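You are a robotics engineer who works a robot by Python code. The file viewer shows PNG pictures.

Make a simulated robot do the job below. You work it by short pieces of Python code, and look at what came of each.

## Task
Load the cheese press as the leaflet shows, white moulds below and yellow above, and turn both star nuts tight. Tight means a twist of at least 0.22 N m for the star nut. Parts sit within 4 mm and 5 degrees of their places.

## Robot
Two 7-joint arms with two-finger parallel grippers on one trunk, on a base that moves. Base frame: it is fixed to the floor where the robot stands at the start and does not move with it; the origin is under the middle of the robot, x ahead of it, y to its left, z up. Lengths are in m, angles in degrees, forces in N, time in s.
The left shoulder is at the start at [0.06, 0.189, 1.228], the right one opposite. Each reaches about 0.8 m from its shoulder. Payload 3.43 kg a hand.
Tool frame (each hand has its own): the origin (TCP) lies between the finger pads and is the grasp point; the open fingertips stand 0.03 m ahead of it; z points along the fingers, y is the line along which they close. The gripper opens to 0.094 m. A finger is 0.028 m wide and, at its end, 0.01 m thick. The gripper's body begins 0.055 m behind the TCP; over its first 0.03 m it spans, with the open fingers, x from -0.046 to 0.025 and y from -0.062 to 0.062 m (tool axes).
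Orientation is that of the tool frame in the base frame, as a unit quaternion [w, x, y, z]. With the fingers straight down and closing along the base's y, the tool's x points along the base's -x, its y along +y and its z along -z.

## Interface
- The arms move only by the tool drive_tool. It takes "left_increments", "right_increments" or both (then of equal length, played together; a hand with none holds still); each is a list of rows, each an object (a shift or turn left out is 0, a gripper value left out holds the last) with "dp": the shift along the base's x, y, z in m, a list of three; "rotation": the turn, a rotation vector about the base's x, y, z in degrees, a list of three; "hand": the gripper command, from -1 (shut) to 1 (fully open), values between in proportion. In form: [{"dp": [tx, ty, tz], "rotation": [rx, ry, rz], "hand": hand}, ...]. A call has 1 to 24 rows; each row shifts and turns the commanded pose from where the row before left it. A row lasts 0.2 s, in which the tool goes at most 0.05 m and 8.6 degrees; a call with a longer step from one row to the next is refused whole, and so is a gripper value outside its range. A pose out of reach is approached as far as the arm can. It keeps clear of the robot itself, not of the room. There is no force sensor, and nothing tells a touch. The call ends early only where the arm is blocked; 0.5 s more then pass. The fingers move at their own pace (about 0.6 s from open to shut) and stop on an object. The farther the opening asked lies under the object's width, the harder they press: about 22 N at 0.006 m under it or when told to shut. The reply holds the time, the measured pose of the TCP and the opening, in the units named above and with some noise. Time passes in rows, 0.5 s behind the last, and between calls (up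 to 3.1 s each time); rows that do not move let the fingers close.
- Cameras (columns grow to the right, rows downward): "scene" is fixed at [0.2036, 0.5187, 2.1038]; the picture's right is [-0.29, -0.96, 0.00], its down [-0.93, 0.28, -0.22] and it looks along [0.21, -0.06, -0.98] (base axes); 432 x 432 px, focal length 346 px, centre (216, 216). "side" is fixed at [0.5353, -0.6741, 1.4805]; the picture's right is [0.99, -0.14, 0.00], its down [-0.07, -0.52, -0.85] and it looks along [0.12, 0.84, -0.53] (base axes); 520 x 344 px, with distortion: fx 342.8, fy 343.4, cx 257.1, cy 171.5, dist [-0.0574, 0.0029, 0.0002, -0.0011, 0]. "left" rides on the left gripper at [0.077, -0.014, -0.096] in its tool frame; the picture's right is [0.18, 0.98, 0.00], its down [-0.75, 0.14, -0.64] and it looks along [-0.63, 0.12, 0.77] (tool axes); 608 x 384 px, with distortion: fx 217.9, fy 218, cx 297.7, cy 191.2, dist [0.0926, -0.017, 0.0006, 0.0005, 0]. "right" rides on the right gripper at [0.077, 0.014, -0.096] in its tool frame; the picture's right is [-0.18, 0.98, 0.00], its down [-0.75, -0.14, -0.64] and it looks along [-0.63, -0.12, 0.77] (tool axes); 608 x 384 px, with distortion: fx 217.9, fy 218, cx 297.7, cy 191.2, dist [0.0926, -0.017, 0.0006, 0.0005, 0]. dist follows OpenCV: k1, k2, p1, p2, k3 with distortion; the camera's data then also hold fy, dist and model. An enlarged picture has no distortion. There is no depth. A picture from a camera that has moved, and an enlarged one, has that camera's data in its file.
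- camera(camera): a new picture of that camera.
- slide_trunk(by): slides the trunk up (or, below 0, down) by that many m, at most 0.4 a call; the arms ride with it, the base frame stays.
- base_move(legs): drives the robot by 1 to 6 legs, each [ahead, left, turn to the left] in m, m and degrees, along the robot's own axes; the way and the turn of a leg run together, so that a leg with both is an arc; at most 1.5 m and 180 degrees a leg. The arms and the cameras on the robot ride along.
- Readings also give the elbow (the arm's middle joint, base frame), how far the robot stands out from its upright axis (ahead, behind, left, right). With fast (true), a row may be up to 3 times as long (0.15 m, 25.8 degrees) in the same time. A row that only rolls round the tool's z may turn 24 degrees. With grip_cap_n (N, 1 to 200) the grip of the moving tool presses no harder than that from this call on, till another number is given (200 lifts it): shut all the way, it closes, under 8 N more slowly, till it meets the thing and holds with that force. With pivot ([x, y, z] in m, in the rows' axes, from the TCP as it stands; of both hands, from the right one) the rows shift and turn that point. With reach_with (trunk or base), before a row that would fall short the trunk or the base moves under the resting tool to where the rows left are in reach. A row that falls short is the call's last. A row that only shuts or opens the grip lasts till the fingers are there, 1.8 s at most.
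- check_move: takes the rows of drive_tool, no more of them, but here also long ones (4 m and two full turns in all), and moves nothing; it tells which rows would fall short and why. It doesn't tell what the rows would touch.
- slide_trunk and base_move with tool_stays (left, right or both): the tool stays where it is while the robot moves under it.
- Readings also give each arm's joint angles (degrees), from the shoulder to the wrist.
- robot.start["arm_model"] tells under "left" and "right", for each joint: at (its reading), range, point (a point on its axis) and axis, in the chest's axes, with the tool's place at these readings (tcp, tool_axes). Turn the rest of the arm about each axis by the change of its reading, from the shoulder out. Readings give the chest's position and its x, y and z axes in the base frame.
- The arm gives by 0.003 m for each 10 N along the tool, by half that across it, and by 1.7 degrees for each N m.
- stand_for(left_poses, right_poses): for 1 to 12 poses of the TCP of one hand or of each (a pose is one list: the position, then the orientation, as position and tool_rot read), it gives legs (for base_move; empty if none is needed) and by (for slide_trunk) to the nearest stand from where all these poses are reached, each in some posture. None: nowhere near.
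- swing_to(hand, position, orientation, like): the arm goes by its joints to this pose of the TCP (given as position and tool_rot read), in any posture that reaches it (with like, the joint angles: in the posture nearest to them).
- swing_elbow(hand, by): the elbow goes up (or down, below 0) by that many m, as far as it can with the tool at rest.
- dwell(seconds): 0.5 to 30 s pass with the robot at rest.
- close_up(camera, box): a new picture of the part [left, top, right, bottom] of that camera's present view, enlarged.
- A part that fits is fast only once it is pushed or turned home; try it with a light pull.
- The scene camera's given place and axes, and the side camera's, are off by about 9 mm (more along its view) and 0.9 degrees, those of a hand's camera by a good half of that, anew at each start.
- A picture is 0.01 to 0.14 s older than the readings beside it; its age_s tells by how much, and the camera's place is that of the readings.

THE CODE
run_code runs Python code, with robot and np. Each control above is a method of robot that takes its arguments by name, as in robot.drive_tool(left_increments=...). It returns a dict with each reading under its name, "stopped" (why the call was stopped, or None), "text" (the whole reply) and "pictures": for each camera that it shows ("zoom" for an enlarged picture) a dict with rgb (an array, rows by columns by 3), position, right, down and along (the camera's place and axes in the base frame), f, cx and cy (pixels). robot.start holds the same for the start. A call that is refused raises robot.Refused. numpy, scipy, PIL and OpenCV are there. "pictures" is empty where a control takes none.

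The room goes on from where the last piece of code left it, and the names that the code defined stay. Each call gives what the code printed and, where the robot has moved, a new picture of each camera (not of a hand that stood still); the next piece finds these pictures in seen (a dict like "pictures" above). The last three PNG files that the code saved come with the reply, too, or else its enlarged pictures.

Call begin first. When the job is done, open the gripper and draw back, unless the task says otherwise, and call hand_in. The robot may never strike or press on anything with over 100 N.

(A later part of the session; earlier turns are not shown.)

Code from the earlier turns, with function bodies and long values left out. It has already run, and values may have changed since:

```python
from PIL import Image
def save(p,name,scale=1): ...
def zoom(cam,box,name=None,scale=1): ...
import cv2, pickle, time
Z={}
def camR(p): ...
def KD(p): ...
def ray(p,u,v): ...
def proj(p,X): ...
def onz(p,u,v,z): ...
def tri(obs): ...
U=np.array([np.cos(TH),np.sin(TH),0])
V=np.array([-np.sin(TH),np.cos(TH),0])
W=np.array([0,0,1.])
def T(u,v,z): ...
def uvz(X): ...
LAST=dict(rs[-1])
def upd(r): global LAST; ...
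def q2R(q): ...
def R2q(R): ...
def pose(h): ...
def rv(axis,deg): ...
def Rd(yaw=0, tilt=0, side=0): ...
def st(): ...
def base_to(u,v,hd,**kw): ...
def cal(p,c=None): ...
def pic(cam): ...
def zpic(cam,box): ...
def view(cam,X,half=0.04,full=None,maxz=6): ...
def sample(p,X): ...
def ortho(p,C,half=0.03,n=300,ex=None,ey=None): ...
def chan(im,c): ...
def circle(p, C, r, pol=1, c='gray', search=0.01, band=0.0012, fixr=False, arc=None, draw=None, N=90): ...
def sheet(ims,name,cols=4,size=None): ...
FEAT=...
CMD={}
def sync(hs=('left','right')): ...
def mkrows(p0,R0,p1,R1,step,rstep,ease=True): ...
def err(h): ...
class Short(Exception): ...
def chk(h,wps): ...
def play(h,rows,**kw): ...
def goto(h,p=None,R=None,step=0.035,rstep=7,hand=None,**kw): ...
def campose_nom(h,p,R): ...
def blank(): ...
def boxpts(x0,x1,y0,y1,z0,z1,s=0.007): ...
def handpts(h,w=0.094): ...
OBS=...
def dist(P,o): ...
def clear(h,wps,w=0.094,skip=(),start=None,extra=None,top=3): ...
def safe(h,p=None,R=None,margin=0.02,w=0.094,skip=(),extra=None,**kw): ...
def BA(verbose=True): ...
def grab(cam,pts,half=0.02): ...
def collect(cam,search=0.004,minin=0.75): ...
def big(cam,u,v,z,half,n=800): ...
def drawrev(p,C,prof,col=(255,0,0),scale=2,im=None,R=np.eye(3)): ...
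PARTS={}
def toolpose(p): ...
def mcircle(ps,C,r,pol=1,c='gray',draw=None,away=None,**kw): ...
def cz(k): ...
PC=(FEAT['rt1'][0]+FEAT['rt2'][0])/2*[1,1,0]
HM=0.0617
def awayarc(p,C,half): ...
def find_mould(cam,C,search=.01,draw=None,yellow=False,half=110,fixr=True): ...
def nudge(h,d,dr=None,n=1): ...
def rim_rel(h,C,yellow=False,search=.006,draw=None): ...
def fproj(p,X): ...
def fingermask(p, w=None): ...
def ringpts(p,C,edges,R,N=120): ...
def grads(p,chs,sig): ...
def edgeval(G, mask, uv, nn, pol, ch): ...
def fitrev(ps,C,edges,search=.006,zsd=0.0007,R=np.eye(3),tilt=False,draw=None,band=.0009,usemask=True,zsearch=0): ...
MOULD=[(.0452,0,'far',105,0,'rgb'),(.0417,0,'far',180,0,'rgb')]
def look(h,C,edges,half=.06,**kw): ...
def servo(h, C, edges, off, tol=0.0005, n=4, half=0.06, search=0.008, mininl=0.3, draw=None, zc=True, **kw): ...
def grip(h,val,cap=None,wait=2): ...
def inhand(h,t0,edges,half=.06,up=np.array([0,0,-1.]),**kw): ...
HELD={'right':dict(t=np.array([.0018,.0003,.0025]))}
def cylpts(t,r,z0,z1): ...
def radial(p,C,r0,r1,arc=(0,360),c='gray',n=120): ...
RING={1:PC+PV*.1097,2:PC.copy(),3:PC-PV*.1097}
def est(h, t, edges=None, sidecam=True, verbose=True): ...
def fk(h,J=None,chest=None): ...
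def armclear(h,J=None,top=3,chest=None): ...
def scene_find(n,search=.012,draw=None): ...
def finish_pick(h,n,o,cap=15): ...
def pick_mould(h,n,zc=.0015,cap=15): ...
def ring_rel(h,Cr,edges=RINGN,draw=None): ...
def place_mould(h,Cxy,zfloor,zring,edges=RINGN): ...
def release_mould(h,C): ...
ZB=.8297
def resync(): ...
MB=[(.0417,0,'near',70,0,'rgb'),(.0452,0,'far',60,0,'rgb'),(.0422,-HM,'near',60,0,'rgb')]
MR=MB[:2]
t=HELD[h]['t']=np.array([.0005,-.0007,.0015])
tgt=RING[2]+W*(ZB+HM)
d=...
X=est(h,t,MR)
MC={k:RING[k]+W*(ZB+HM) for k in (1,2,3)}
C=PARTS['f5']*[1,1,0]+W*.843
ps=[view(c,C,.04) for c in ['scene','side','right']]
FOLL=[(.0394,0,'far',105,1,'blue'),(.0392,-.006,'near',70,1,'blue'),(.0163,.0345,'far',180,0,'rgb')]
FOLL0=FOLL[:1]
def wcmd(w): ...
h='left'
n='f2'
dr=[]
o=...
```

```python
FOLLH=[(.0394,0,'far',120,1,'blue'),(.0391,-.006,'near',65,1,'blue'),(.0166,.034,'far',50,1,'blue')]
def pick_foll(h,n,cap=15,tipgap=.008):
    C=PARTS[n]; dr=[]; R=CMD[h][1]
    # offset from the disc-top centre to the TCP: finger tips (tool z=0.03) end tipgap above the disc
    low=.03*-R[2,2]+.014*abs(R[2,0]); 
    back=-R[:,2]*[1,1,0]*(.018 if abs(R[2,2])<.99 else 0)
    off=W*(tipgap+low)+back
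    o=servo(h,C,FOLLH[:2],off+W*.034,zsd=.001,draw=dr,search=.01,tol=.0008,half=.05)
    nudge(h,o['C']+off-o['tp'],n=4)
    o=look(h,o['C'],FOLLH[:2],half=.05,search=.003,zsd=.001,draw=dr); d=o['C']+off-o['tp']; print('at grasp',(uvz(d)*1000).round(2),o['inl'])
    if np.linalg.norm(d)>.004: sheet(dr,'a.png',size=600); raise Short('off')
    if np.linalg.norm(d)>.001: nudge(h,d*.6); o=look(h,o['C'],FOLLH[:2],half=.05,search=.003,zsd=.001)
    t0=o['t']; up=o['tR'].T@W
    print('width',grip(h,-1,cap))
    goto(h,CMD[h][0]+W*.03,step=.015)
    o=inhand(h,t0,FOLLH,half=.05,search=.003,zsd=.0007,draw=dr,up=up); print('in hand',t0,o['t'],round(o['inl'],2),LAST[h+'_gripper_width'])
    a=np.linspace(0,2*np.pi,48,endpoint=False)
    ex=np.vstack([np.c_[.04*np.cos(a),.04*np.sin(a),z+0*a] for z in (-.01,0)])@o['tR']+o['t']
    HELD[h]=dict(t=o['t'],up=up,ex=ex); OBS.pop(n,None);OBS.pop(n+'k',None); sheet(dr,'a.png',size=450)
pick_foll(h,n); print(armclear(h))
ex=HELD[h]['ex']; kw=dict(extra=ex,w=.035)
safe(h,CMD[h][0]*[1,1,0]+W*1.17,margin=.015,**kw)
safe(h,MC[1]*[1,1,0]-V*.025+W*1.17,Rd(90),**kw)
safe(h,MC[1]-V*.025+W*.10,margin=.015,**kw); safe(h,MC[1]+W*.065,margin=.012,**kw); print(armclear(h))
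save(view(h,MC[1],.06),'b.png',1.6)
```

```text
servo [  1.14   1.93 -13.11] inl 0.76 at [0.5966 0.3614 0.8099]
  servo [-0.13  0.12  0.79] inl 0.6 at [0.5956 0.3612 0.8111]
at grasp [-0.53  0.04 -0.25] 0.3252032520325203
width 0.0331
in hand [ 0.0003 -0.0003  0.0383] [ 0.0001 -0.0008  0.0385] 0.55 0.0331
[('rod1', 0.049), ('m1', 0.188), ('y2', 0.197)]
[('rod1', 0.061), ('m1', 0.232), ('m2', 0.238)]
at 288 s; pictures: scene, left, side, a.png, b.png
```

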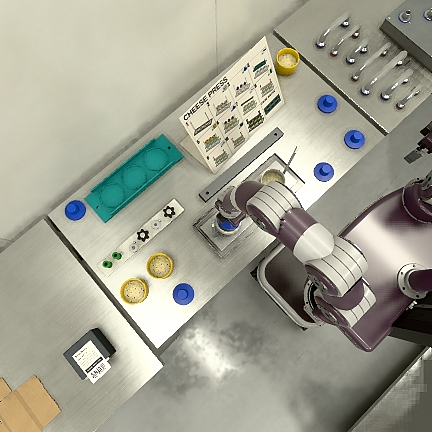

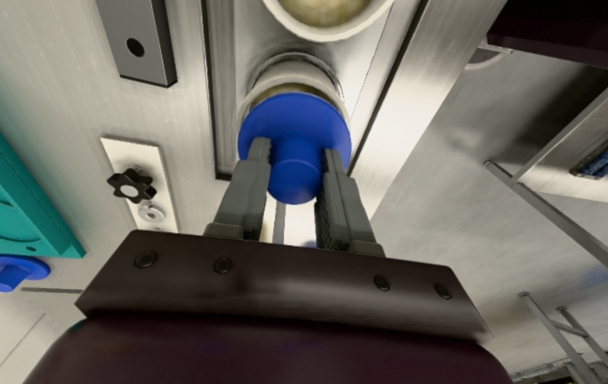

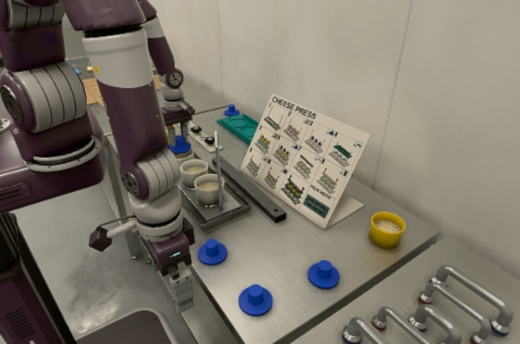

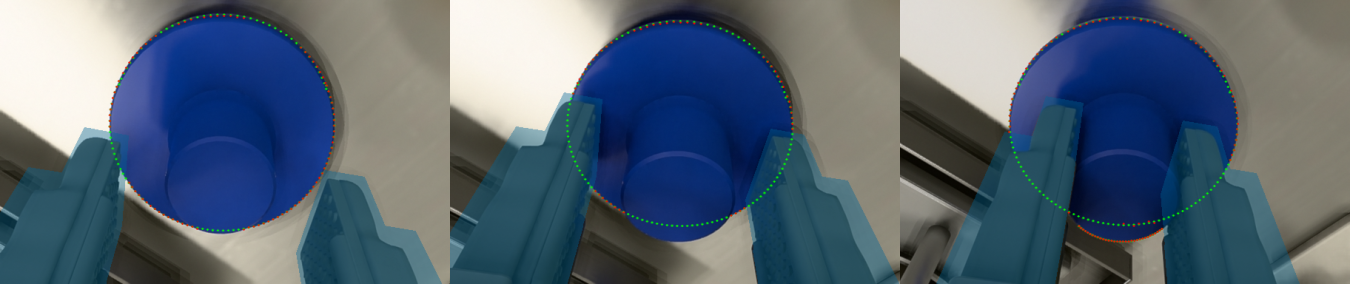

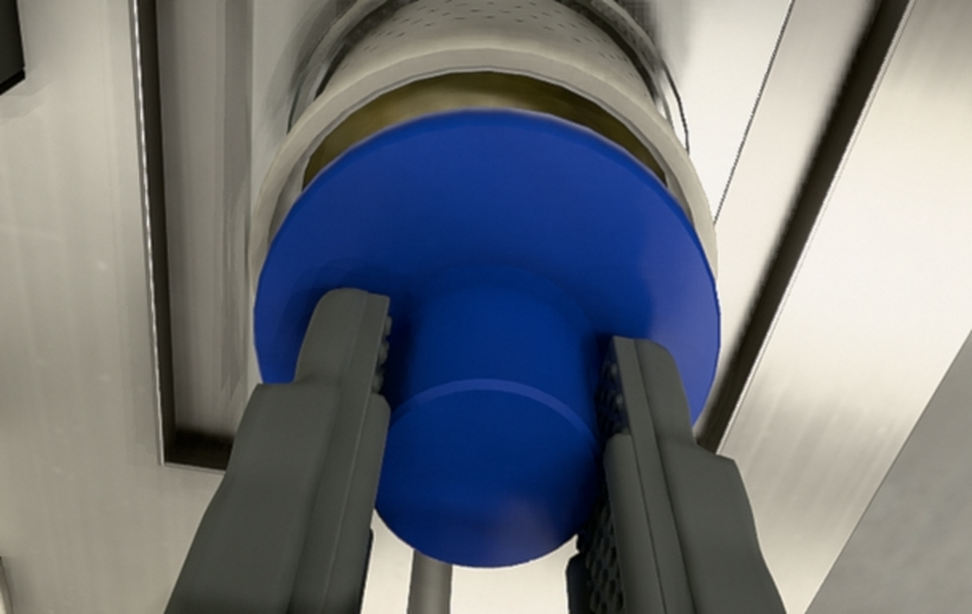

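```python
MOULDN=[(.0417,0,'near',58,0,'rgb')]
def place_foll(h,Cm,aim=None,depth=.0185):
    H=HELD[h]; dr=[]; aim=np.zeros(3) if aim is None else aim
    def rel():
        d_=[]; o,tp,tR=ring_rel(h,Cm,MOULDN,d_); X=tp+tR@H['t']; d=o['C']+aim-W*depth-X
        print('  mould',uvz(o['C']),round(o['inl'],2),'d',(uvz(d)*1000).round(2))
        if o['inl']<.3 or np.linalg.norm((o['C']-Cm)[:2])>.003: sheet(d_,'a.png'); raise Short('rim fit')
        dr[:]=d_; return d
    d=rel(); nudge(h,d+W*(depth+.0095+.005),n=2)
    for i in range(3):
        d=rel()
        if np.linalg.norm(d[:2])<.0007: break
        nudge(h,d*[.7,.7,0])
    nudge(h,-W*.013,n=2); d=rel()
    nudge(h,d*[.6,.6,1]+W*.004,n=3); d=rel()
    nudge(h,d*[.6,.6,1],n=2); d=rel()
    for i in range(2):
        z0=d[2]; nudge(h,-W*.001); d=rel()
        if d[2]-z0<.0004: break
    o=inhand(h,H['t'],FOLLH,half=.05,search=.002,zsd=.002,up=H['up'],draw=dr); print('in hand',H['t'],o['t'],'err',err(h)[0].round(1)); sheet(dr,'a.png')
    return d
d=place_foll(h,MC[1])
```

```text
mould [0.5702 0.1967 0.8914] 0.74 d [  1.44   2.64 -45.58]
  mould [0.5676 0.1961 0.8914] 0.74 d [ -2.16   0.54 -33.5 ]
  mould [0.5679 0.1976 0.8914] 0.71 d [ -1.39  -0.   -32.85]
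  mould [0.5679 0.1971 0.8914] 0.74 d [  2.15   0.13 -31.78]
  mould [0.5676 0.1953 0.8914] 1.0 d [  0.77  -1.39 -18.05]
  mould [0.5685 0.1951 0.8914] 1.0 d [-0.92 -0.29 -5.05]
  mould [0.5681 0.1979 0.8914] 1.0 d [ 0.47 -0.84 -1.53]
  mould [0.5681 0.1978 0.8914] 1.0 d [ 0.53 -0.82 -1.38]
in hand [ 0.0001 -0.0008  0.0385] [ 0.     -0.0007  0.0385] err [-0.6 -0.6  2.6]
at 293 s; pictures: scene, left, side, a.png
```

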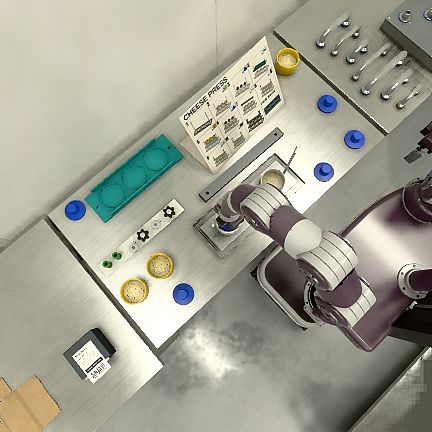

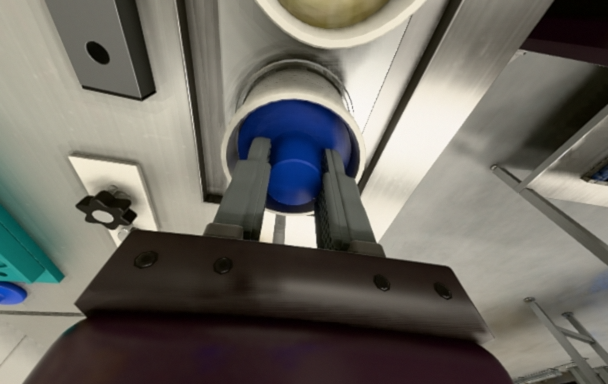

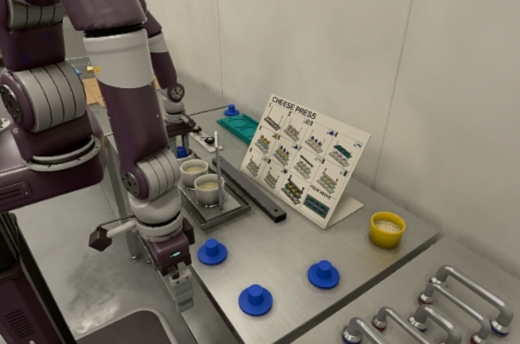

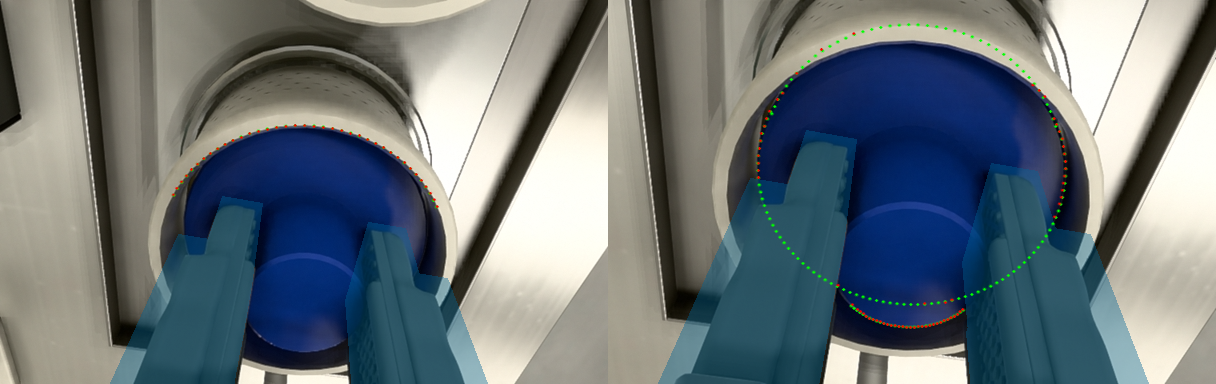

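```python
def release_foll(h,away):
    nudge(h,W*.0007); print(grip(h,wcmd(.046))); goto(h,CMD[h][0]+W*.05,step=.015)
    safe(h,CMD[h][0]+away+W*.03,margin=.005,w=.046); safe(h,CMD[h][0]*[1,1,0]+W*1.17,margin=.005,w=.046)
release_foll(h,-V*.02); OBS['k1']=('cyl',RING[1],.018,ZB,.91)
safe(h,T(.45,.45,1.17),Rd(0))
h='right'; n='f6'
safe(h,T(.36,-.36,1.10),Rd(0),hand=wcmd(.056))
o=scene_find(n); print(uvz(o['C']),uvz(PARTS[n]),o['inl'])
safe(h,PARTS[n]+W*.2,Rd(0),w=.056); safe(h,PARTS[n]+W*.09,w=.056,margin=.015); print(armclear(h))
upd(robot.dwell(seconds=1.5))
pick_foll(h,n)
```

```text
0.0462
[ 0.4699 -0.2195  0.81  ] [ 0.4699 -0.2195  0.81  ] 0.6779661016949152
[('rod2', 0.118), ('f6k', 0.223), ('m3', 0.239)]
  servo [ -0.84  -0.41 -19.31] inl 0.8 at [ 0.4692 -0.2201  0.8104]
  servo [0.63 0.23 1.33] inl 0.63 at [ 0.4708 -0.2199  0.8094]
at grasp [-0.09  1.43 -0.19] 0.3333333333333333
width 0.0335
in hand [-0.0001 -0.0009  0.0372] [0.0013 0.0004 0.038 ] 0.5 0.0335
at 316 s; pictures: scene, right, left, side, a.png
```

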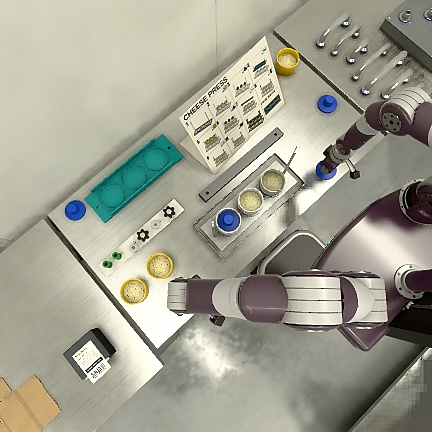

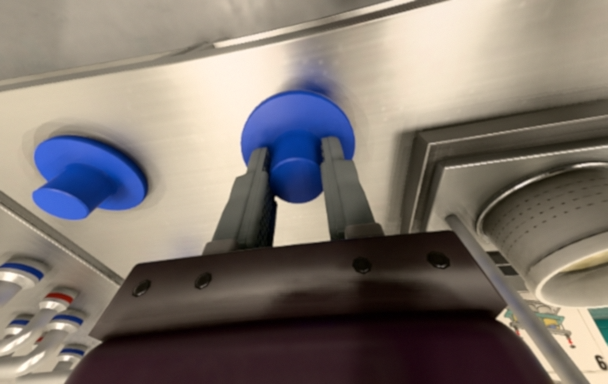

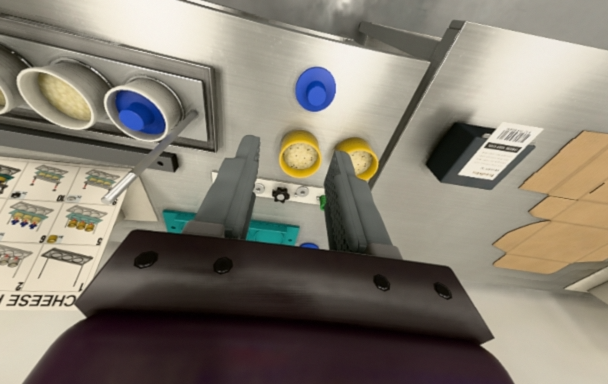

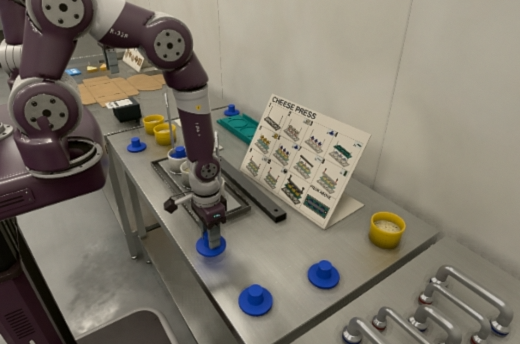

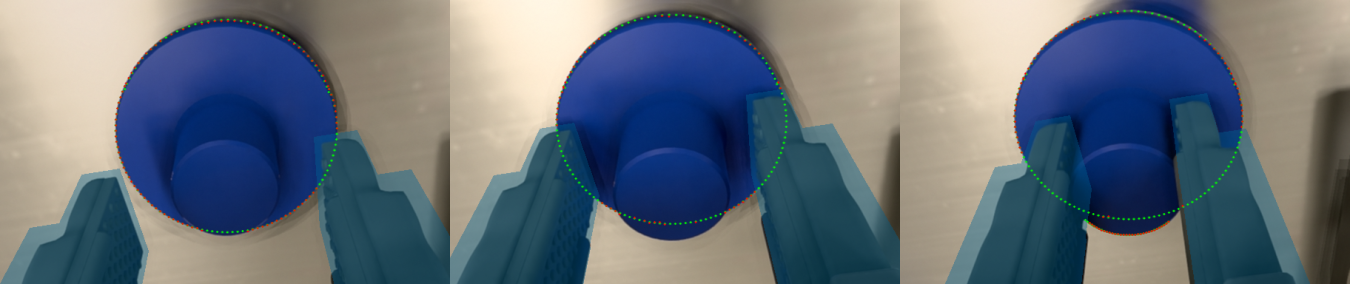

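```python
ex=HELD[h]['ex']; kw=dict(extra=ex,w=.035)
o=inhand(h,HELD[h]['t'],FOLLH,half=.05,search=.002,zsd=.0007,up=HELD[h]['up']); print(o['t'])
safe(h,CMD[h][0]*[1,1,0]+W*1.17,margin=.015,**kw)
o=inhand(h,HELD[h]['t'],FOLLH,half=.05,search=.002,zsd=.0007,up=HELD[h]['up']); print(o['t'],o['inl']); HELD[h]['t']=o['t']
safe(h,MC[3]*[1,1,0]+V*.025+W*1.17,Rd(-90),**kw)
safe(h,MC[3]+V*.025+W*.10,margin=.015,**kw); print(armclear(h)); safe(h,MC[3]+W*.065,margin=.012,**kw); print(armclear(h))
d=place_foll(h,MC[3],aim=(RING[3]-MC[3])*[.5,.5,0]); print(armclear(h))
if abs(d[2])<.003:
    release_foll(h,V*.02); OBS['k3']=('cyl',RING[3],.018,ZB,.91)
```

```text
[0.0013 0.0004 0.038 ]
[0.0013 0.0004 0.0379] 0.6346153846153846
[('rod2', 0.099), ('rod1', 0.242), ('m3', 0.266)]
[('rod2', 0.057), ('m3', 0.231), ('m2', 0.239)]
  mould [ 0.5688 -0.022   0.8914] 0.71 d [  0.75  -0.73 -45.8 ]
  mould [ 0.5662 -0.023   0.8914] 0.68 d [ -0.57   0.95 -34.1 ]
  mould [ 0.5693 -0.0245  0.8914] 0.61 d [  1.37  -0.72 -33.62]
  mould [ 0.5685 -0.0234  0.8914] 0.66 d [ -0.11  -0.48 -34.63]
  mould [ 0.5675 -0.022   0.8914] 1.0 d [  0.49   1.52 -21.02]
  mould [ 0.5686 -0.0225  0.8914] 1.0 d [-0.59  0.38 -3.77]
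  mould [ 0.5687 -0.022   0.8914] 1.0 d [-0.15  0.99  0.46]
  mould [ 0.5687 -0.022   0.8914] 1.0 d [-0.18  0.92  0.55]
in hand [0.0013 0.0004 0.0379] [0.0008 0.     0.0381] err [-0.3  0.2  4.6]
[('rod2', 0.029), ('m3', 0.188), ('m2', 0.197)]
0.0461
at 336 s; pictures: scene, right, side, a.png
```

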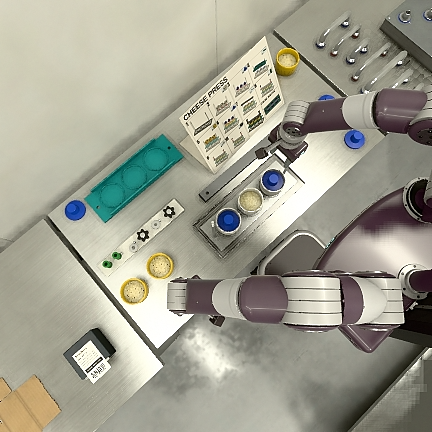

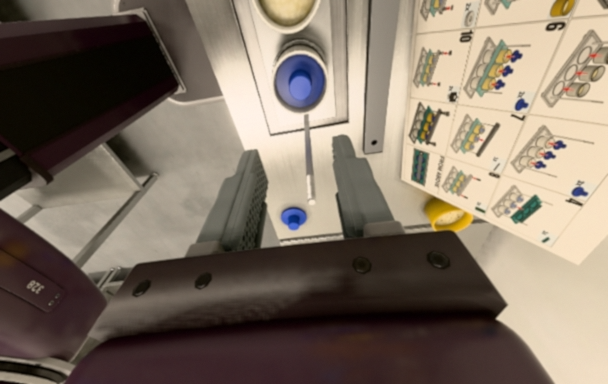

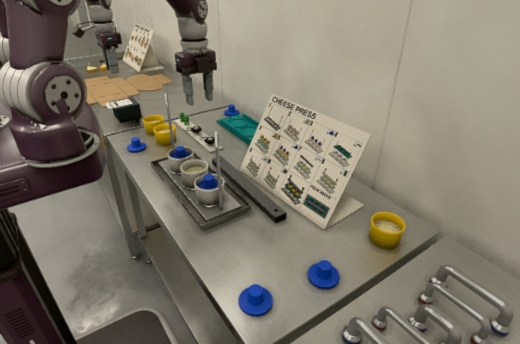

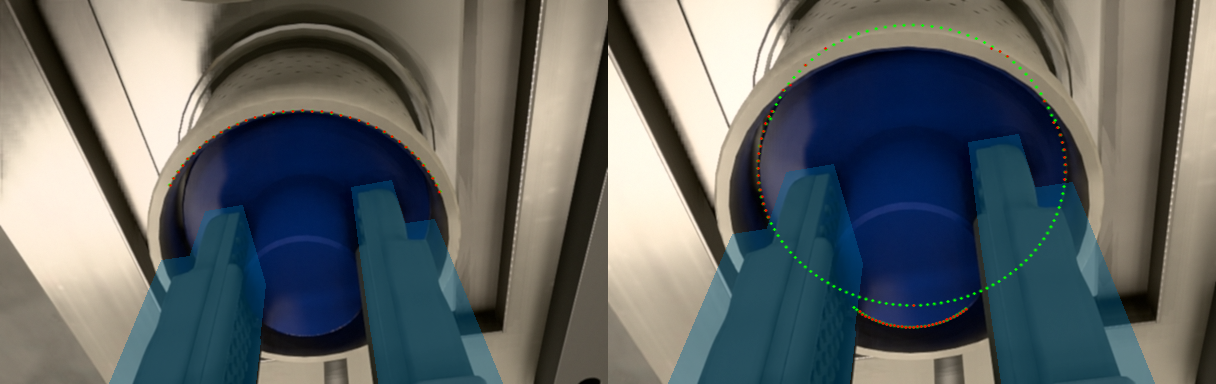

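```python
assert 'k3' in OBS
n='f5'
safe(h,T(.40,-.33,1.17),Rd(0),hand=wcmd(.056))
o=scene_find(n); print(uvz(o['C']),uvz(PARTS[n]),o['inl'])
safe(h,PARTS[n]+W*.2,Rd(0),w=.056); safe(h,PARTS[n]+W*.09,w=.056,margin=.015); print(armclear(h))
upd(robot.dwell(seconds=1.5))
pick_foll(h,n)
ex=HELD[h]['ex']; kw=dict(extra=ex,w=.035)
safe(h,CMD[h][0]*[1,1,0]+W*1.17,margin=.015,**kw)
o=inhand(h,HELD[h]['t'],FOLLH,half=.05,search=.002,zsd=.0007,up=HELD[h]['up']); print(o['t'],o['inl']); HELD[h]['t']=o['t']
safe(h,MC[2]*[1,1,0]+W*1.17,Rd(0),**kw)
safe(h,MC[2]+W*.065,margin=.012,**kw); print(armclear(h))
d=place_foll(h,MC[2]); print(armclear(h))
if abs(d[2])<.003:
    release_foll(h,V*0); OBS['k2']=('cyl',RING[2],.018,ZB,.91)
    safe(h,T(.36,-.30,1.2),Rd(0))
    dr=[]
    for k in (1,2,3):
        C=MC[k]+W*.017; o=fitrev([view(c,C,.05) for c in ('scene',)],C,[(.0163,0,'far',180,0,'rgb'),(.0394,-.0345,'far',70,1,'blue')],search=.004,zsd=1e-5,draw=dr); print(k,(uvz(o['C']-RING[k])*1000).round(1),o['inl'])
    sheet(dr,'b.png')
```

```text
[ 0.4822 -0.4071  0.81  ] [ 0.4822 -0.4071  0.81  ] 0.5635593220338984
[('f5k', 0.221), ('f5', 0.254), ('table', 0.265)]
  servo [  0.46  -1.64 -18.65] inl 0.82 at [ 0.4819 -0.4072  0.81  ]
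  servo [-0.56  0.49 -0.44] inl 0.69 at [ 0.4808 -0.4069  0.8109]
at grasp [ 0.37 -0.34  0.09] 0.3089430894308943
width 0.0334
in hand [-0.0005 -0.0005  0.0379] [-0.001   0.0003  0.0383] 0.46 0.0334
[-0.0009  0.0003  0.0381] 0.6153846153846154
[('rod2', 0.149), ('rod1', 0.151), ('k3', 0.23)]
  mould [0.5698 0.0856 0.8914] 0.71 d [ -0.76  -1.37 -46.31]
  mould [0.569  0.0856 0.8914] 0.71 d [ -0.09  -0.38 -32.88]
  mould [0.5682 0.0883 0.8914] 1.0 d [ -0.68   0.83 -20.13]
  mould [0.5706 0.0872 0.8914] 1.0 d [-0.73 -0.11 -3.44]
  mould [0.5684 0.0872 0.8914] 1.0 d [-0.36  0.71 -0.24]
  mould [0.5683 0.0873 0.8914] 1.0 d [-0.26  0.78 -0.29]
in hand [-0.0009  0.0003  0.0381] [-0.0018  0.0004  0.0388] err [0.2 1.2 3.6]
[('rod2', 0.134), ('rod1', 0.139), ('k3', 0.188)]
0.0464
1 [ -0.4   0.7 908.4] 0.6987951807228916
2 [  0.1  -0.5 908.4] 0.6204819277108434
3 [  0.1  -0.4 908.4] 0.608433734939759
at 371 s; pictures: scene, right, side, a.png, b.png
```

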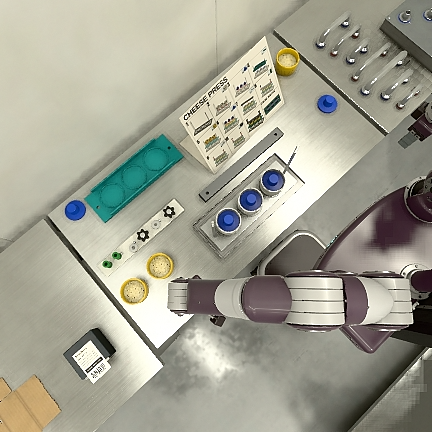

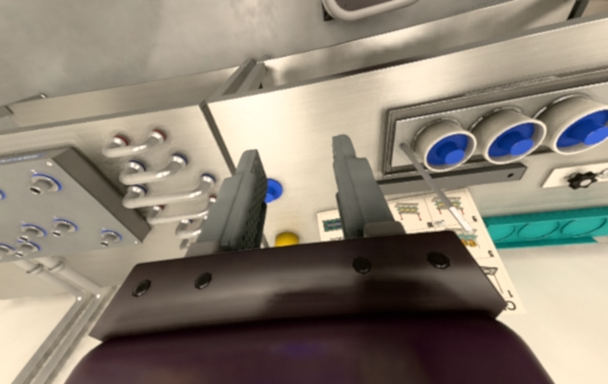

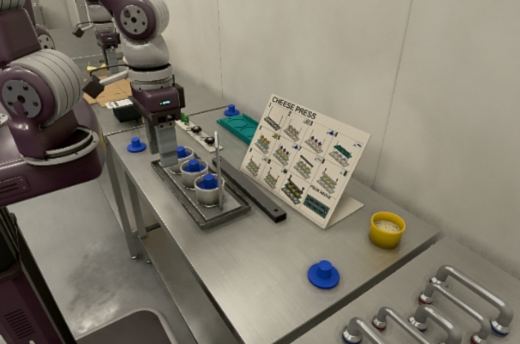

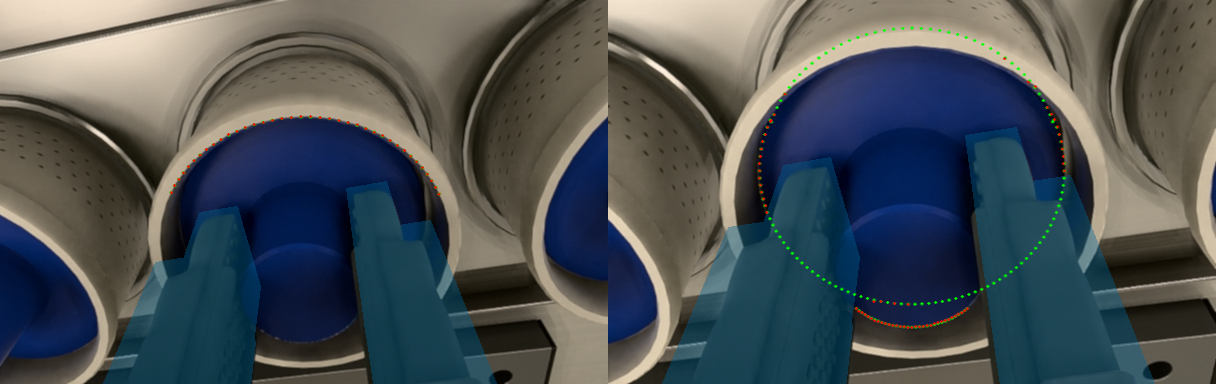

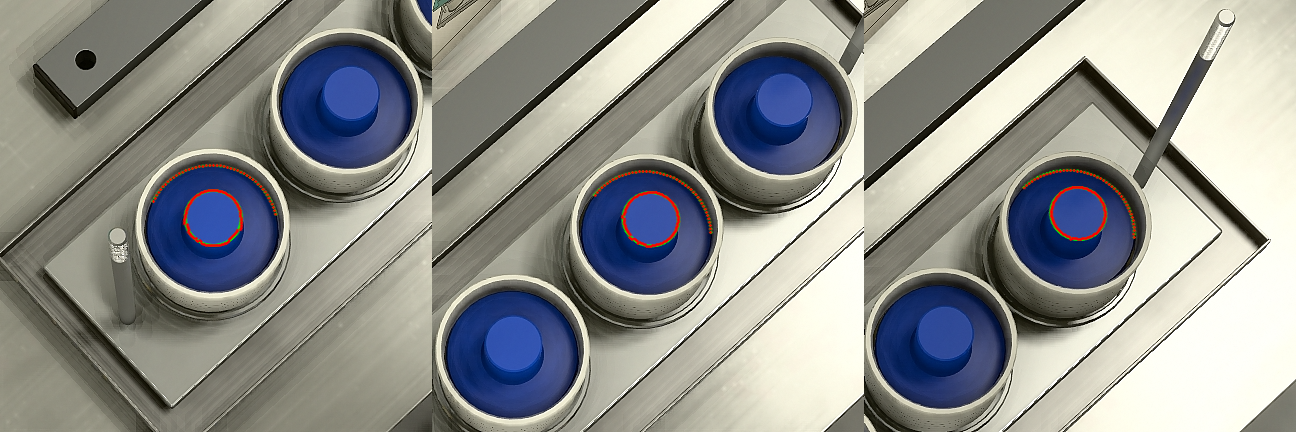

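```python
p=zpic('side',[90,190,200,300]); Z['legs']=p; save(p,'a.png',2)
for k in ('ph1','ph2'):
    o=circle(view('scene',FEAT[k][0],.02),FEAT[k][0],.0066,-1,'teal',search=.005); print(k,uvz(o[0]),o[1:])
a,b=Z['teal_top2'],Z['teal_side']
for n,s,t in [('near rail top end',(463,611),(347,328)),('far rail top end',(226,329),(617,260)),('near corner',(393,717),(296,345)),('far corner',(146,431),(570,275))]:
    X,e=tri([(a,s[0]/2,s[1]/2),(b,t[0]/2,t[1]/2)]); print(n,uvz(X),e)
save(zpic('scene',[300,290,432,432]),'b.png',2)
```

```text
ph1 [0.953  0.5192 0.8139] (np.float64(0.006454415646678757), 0.0001195433666846869, np.float64(0.9111111111111111))
ph2 [0.9528 0.1605 0.8135] (np.float64(0.006452883709702488), 9.411626114299504e-05, np.float64(1.0))
near rail top end [0.8923 0.4982 0.8345] [0.1, 0.1]
far rail top end [1.0145 0.4966 0.8351] [0.5, 0.5]
near corner [0.8892 0.5378 0.8136] [0.6, 0.6]
far corner [1.0164 0.5383 0.8135] [0.4, 0.4]
at 371 s; pictures: a.png, b.png
```

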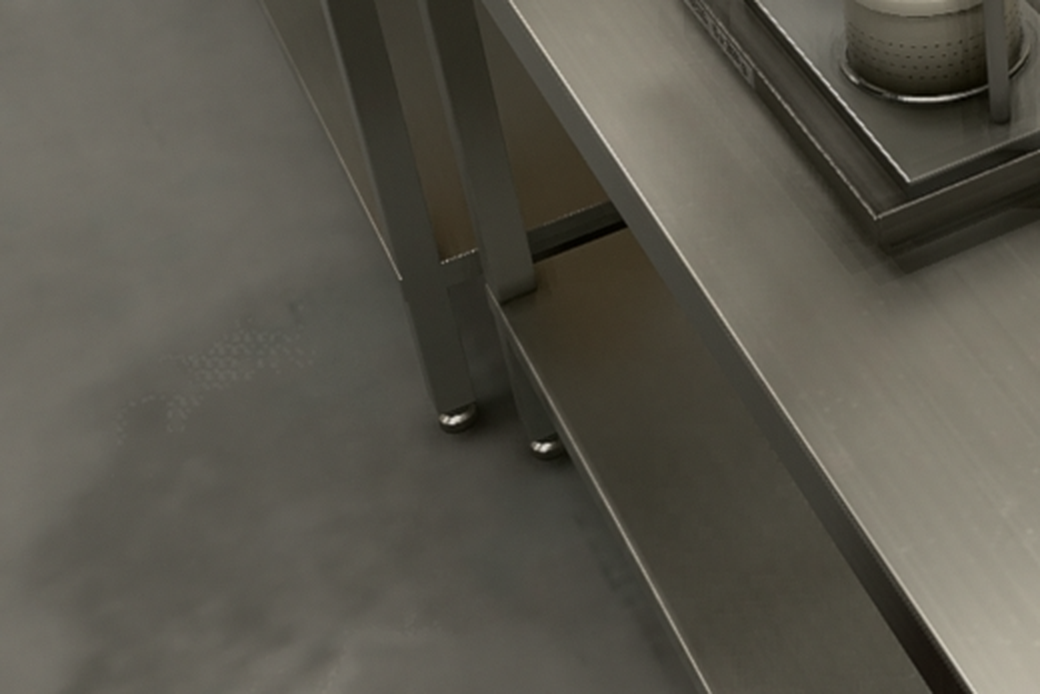

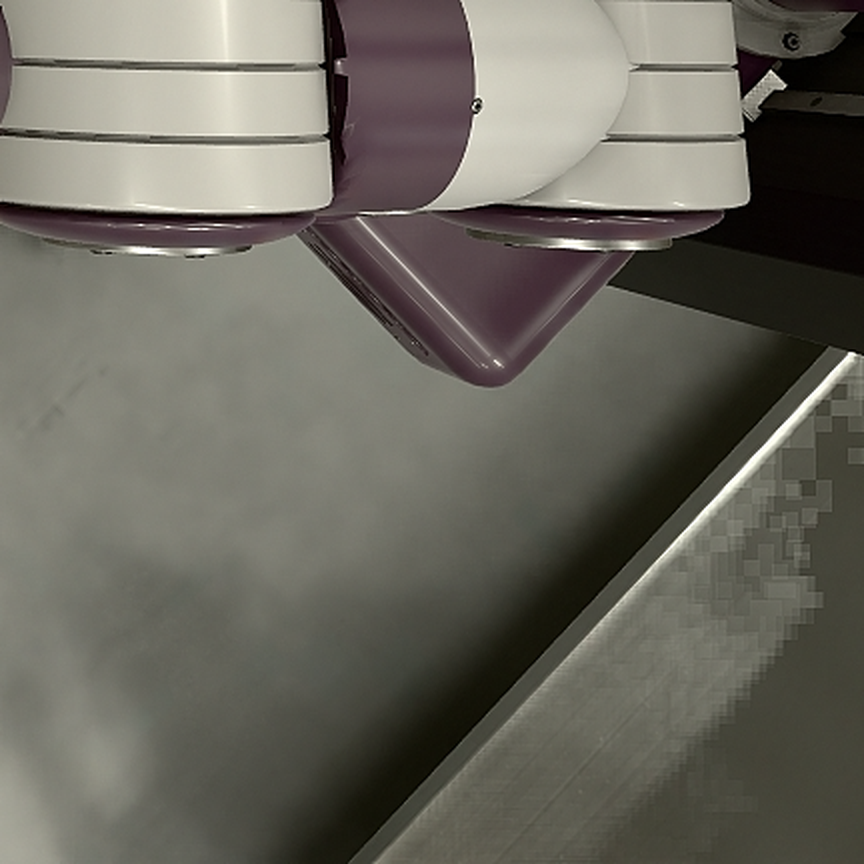

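```python
p=Z['legs']
print('feet',uvz(onz(p,458/2,420/2,.01)),uvz(onz(p,546/2,448/2,.01)))
print('edge',uvz(onz(p,510/2,0,.8)),uvz(onz(p,975/2,690/2,.8)))
for z in (.2,.25): print('shelf',uvz(onz(p,487/2,285/2,z)),uvz(onz(p,708/2,690/2,z)))
f=pic('scene')
for z in (0,.3,.8): print('rear',uvz(onz(f,354,431,z)),uvz(onz(f,428,346,z)))
safe('right',T(.42,-.14,1.25),Rd(0),w=.046)
safe('left',T(.47,.30,1.25),Rd(0),w=.046)
base_to(.08,.30,0); st()
base_to(.08,.30,-90); resync(); st()
blank()
```

```text
feet [0.3979 0.7301 0.01  ] [0.4543 0.6505 0.01  ]
edge [0.4104 0.1854 0.8   ] [ 0.41   -0.3551  0.8   ]
shelf [0.4416 0.672  0.2   ] [0.4404 0.1726 0.2   ]
shelf [0.4321 0.6131 0.25  ] [0.431  0.1333 0.25  ]
rear [-0.6305  0.3512  0.    ] [-0.6127 -0.2803  0.    ]
rear [-0.482   0.3555  0.3   ] [-0.4666 -0.1856  0.3   ]
rear [-0.2343  0.3627  0.8   ] [-0.2233 -0.0276  0.8   ]
left uvz [0.4045 0.5978 1.2519] z [-0.002  0.    -1.   ] y [0.005 1.    0.   ] w 0.0462 J [22.3, -9.5, 25.3, 113.2, -0.3, 51.0, -22.3]
right uvz [0.3521 0.1607 1.2513] z [-0.002 -0.002 -1.   ] y [ 0.005  1.    -0.002] w 0.0464 J [-12.9, -18.9, 21.4, 128.7, 0.1, 49.0, 13.1]
base uv [0.0799 0.3004] hd -0.1 chest z 1.3001 out [0.373, 0.26, 0.346, 0.266] t 380.1
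left uvz [ 0.3786 -0.0222  1.2517] z [ 0.008  0.003 -1.   ] y [ 1.    -0.005  0.008] w 0.0462 J [22.2, -9.5, 25.3, 113.2, -0.3, 51.0, -22.2]
right uvz [-0.0588  0.0301  1.2504] z [-0.002  0.003 -1.   ] y [ 1.    -0.005 -0.002] w 0.0464 J [-12.8, -18.9, 21.4, 128.7, 0.1, 49.0, 13.1]
base uv [0.0809 0.2985] hd -89.8 chest z 1.3002 out [0.373, 0.253, 0.345, 0.267] t 384.1
at 384 s; pictures: scene, right, left, side, a.png
```

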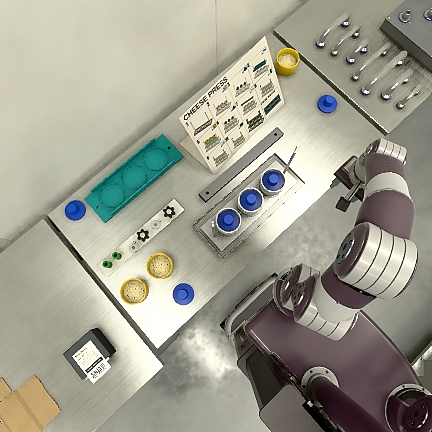

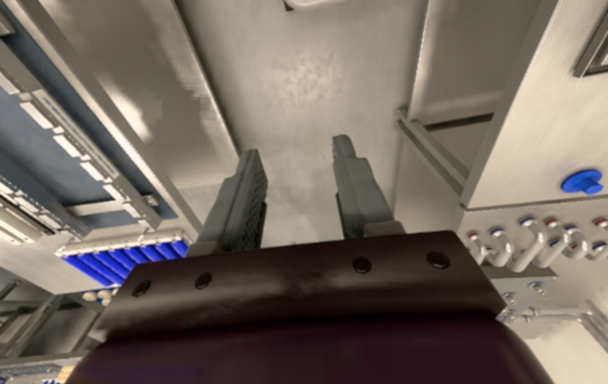

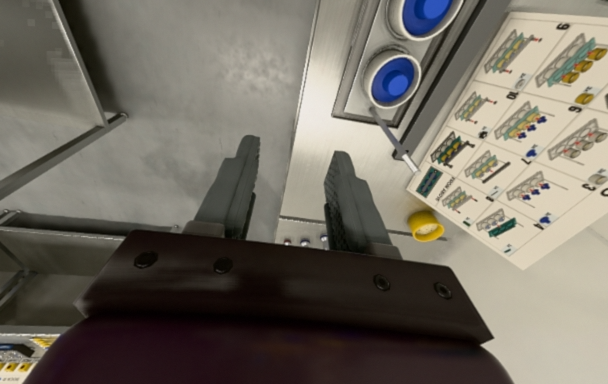

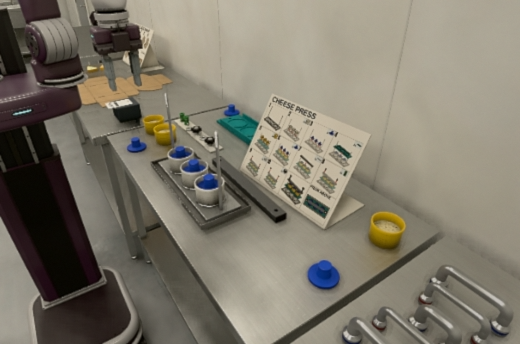

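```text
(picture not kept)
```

```python
a=zpic('scene',[205,250,325,370]); b=zpic('side',[0,220,190,344]); c=zpic('side',[0,20,170,150])
save(a,'a.png',2);save(b,'b.png',2)
im=cv2.resize(c['rgb'],None,fx=2,fy=2)
sh=fk('left')[0][1]
for dz in np.arange(-.35,.01,.05):
    q=proj(c,sh+W*dz-V*.075)*2; cv2.circle(im,(int(q[0]),int(q[1])),3,(255,255,0),-1); cv2.putText(im,'%.2f'%dz,(int(q[0])+5,int(q[1])),0,.5,(255,255,0))
Image.fromarray(im).save('c.png'); Z['base_top']=a; Z['base_side']=b
```

```text
at 384 s; pictures: a.png, b.png, c.png
```

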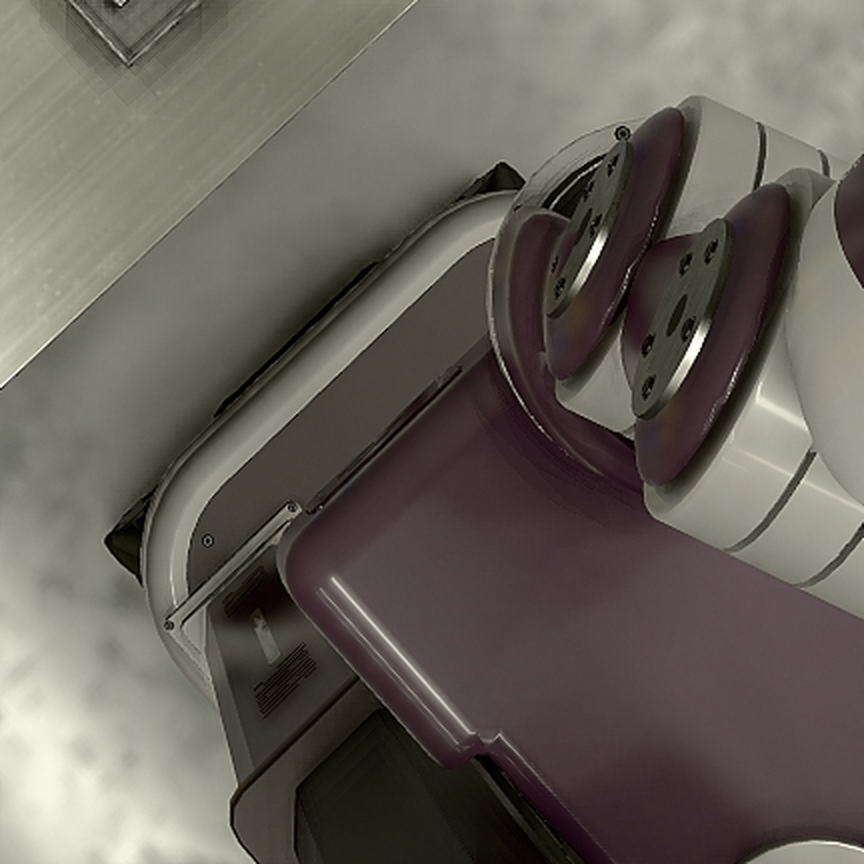

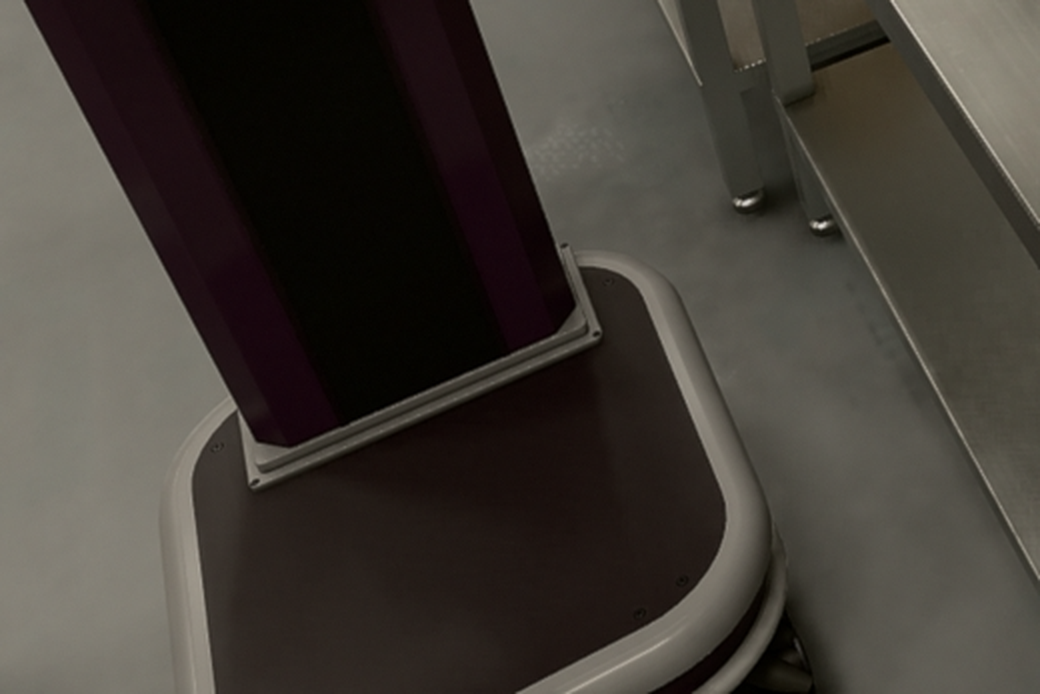

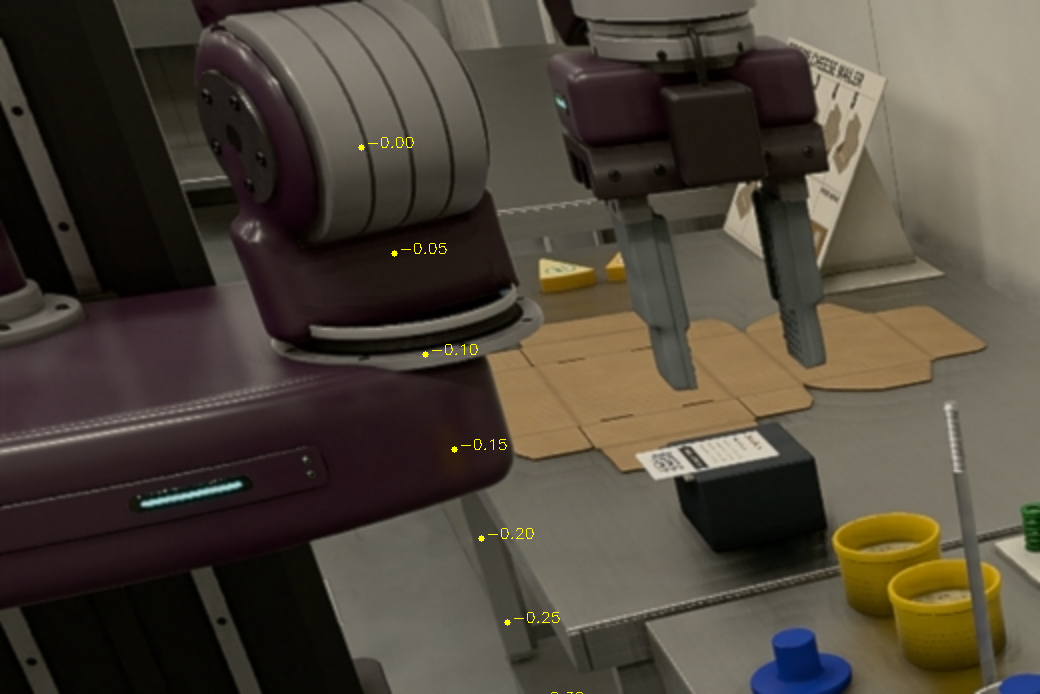

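```python
X,e=tri([(a,208/2,540/2),(b,608/2,281/2)]); print(uvz(X),e); zb=X[2]
bb=LAST['robot x, y, heading']; c0=uvz([bb[0],bb[1],0])
for q,z in [((300,330),zb-.05),((290,330),.1),((500,163),.05),((107,540),.05)]: print(uvz(onz(a,q[0]/2,q[1]/2,z))-c0)
OBS['teal']=('box',(.889,.14,.8),(1.017,.54,.835))
h='left'
safe(h,T(.42,.10,1.25),Rd(-90),w=.046)
base_to(.165,.44,-90); resync(); st()
for y in (-90,90):
    print(y,robot.stand_for(left_poses=[list(T(.892,.34,.849))+R2q(Rd(y))])['text'])
blank()
```

```text
[0.2345 0.4494 0.2517] [1.2, 1.2]
[0.2133 0.0007 0.2017]
[0.2125 0.0021 0.1   ]
[ 0.1913 -0.216   0.05  ]
[0.1893 0.2169 0.05  ]
left uvz [0.5017 0.2408 1.2506] z [ 0.  0. -1.] y [1.    0.007 0.   ] w 0.0462 J [47.5, -17.2, 12.9, 135.9, 0.2, 48.4, -47.4]
right uvz [0.0242 0.1669 1.2495] z [ 0.001  0.006 -1.   ] y [ 1.    -0.002  0.001] w 0.0464 J [-12.9, -18.7, 20.4, 128.9, 0.0, 49.6, 13.2]
base uv [0.167  0.4443] hd -90.0 chest z 1.296 out [0.323, 0.255, 0.389, 0.269] t 389.1
-90 legs: []
by: -0.2
90 legs: []
by: -0.2
at 389 s; pictures: scene, right, left, side, a.png
```

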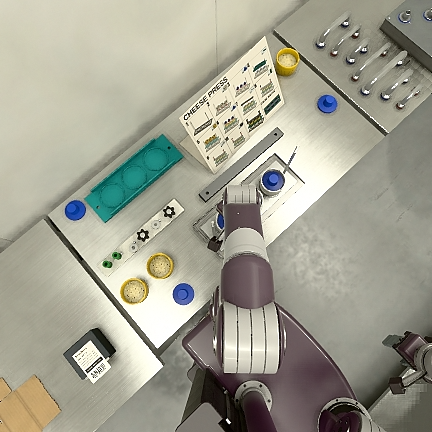

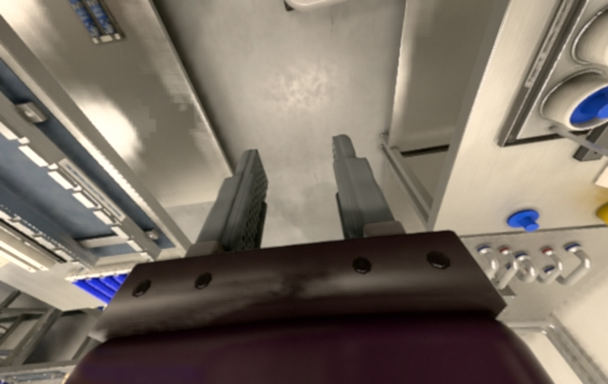

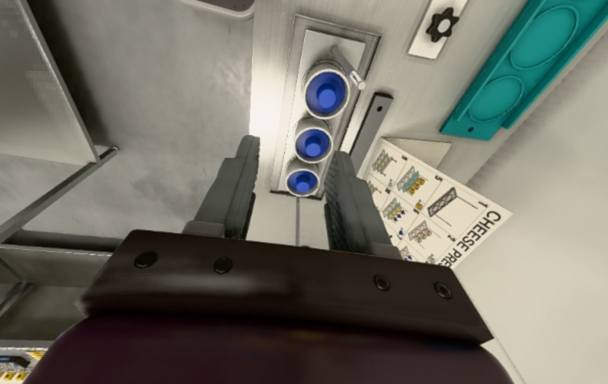

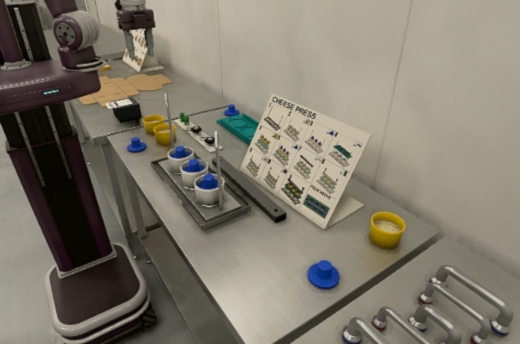

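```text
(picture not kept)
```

```python
base_to(.192,.44,-90); upd(robot.slide_trunk(by=-.04)); resync(); st()
G=T(.8922,.3398,.8137)
print(chk(h,[(T(.75,.36,1.12),Rd(-90)),(G+W*.15,Rd(-90)),(G+W*.035,Rd(-90))])['text'])
safe(h,T(.62,.36,1.17),Rd(-90),w=.03,hand=wcmd(.03))
safe(h,T(.80,.35,1.05),Rd(-90),w=.03); print(armclear(h))
safe(h,G+W*.11,Rd(-90),w=.03); print(armclear(h)); st()
upd(robot.dwell(seconds=1.5))
save(view(h,G+U*.03,.08),'a.png',1.7)
```

```text
left uvz [0.5284 0.2399 1.2119] z [-0.002 -0.001 -1.   ] y [ 1.     0.005 -0.002] w 0.0462 J [47.4, -17.3, 13.3, 135.8, 0.2, 48.3, -47.3]
right uvz [0.0518 0.1667 1.2107] z [-0.001  0.002 -1.   ] y [ 1.    -0.005 -0.001] w 0.0464 J [-12.9, -18.6, 20.3, 129.0, 0.1, 49.4, 13.1]
base uv [0.1889 0.4344] hd -89.9 chest z 1.2584 out [0.319, 0.256, 0.391, 0.267] t 391.7
every row is in reach
[('rod1', 0.208), ('wall', 0.231), ('leaf', 0.285)]
[('wall', 0.138), ('rod1', 0.183), ('leaf', 0.201)]
left uvz [0.8921 0.3422 0.924 ] z [-0.003 -0.002 -1.   ] y [ 1.    -0.002 -0.003] w 0.0298 J [86.1, 67.7, 12.1, 59.3, 0.2, 40.9, -86.4]
right uvz [0.052 0.166 1.21 ] z [-0.001  0.002 -1.   ] y [ 1.    -0.005 -0.001] w 0.0464 J [-12.6, -18.6, 20.4, 129.1, 0.1, 49.3, 12.8]
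base uv [0.1889 0.4344] hd -89.9 chest z 1.2581 out [0.319, 0.256, 0.75, 0.265] t 398.2
at 400 s; pictures: scene, right, left, side, a.png
```

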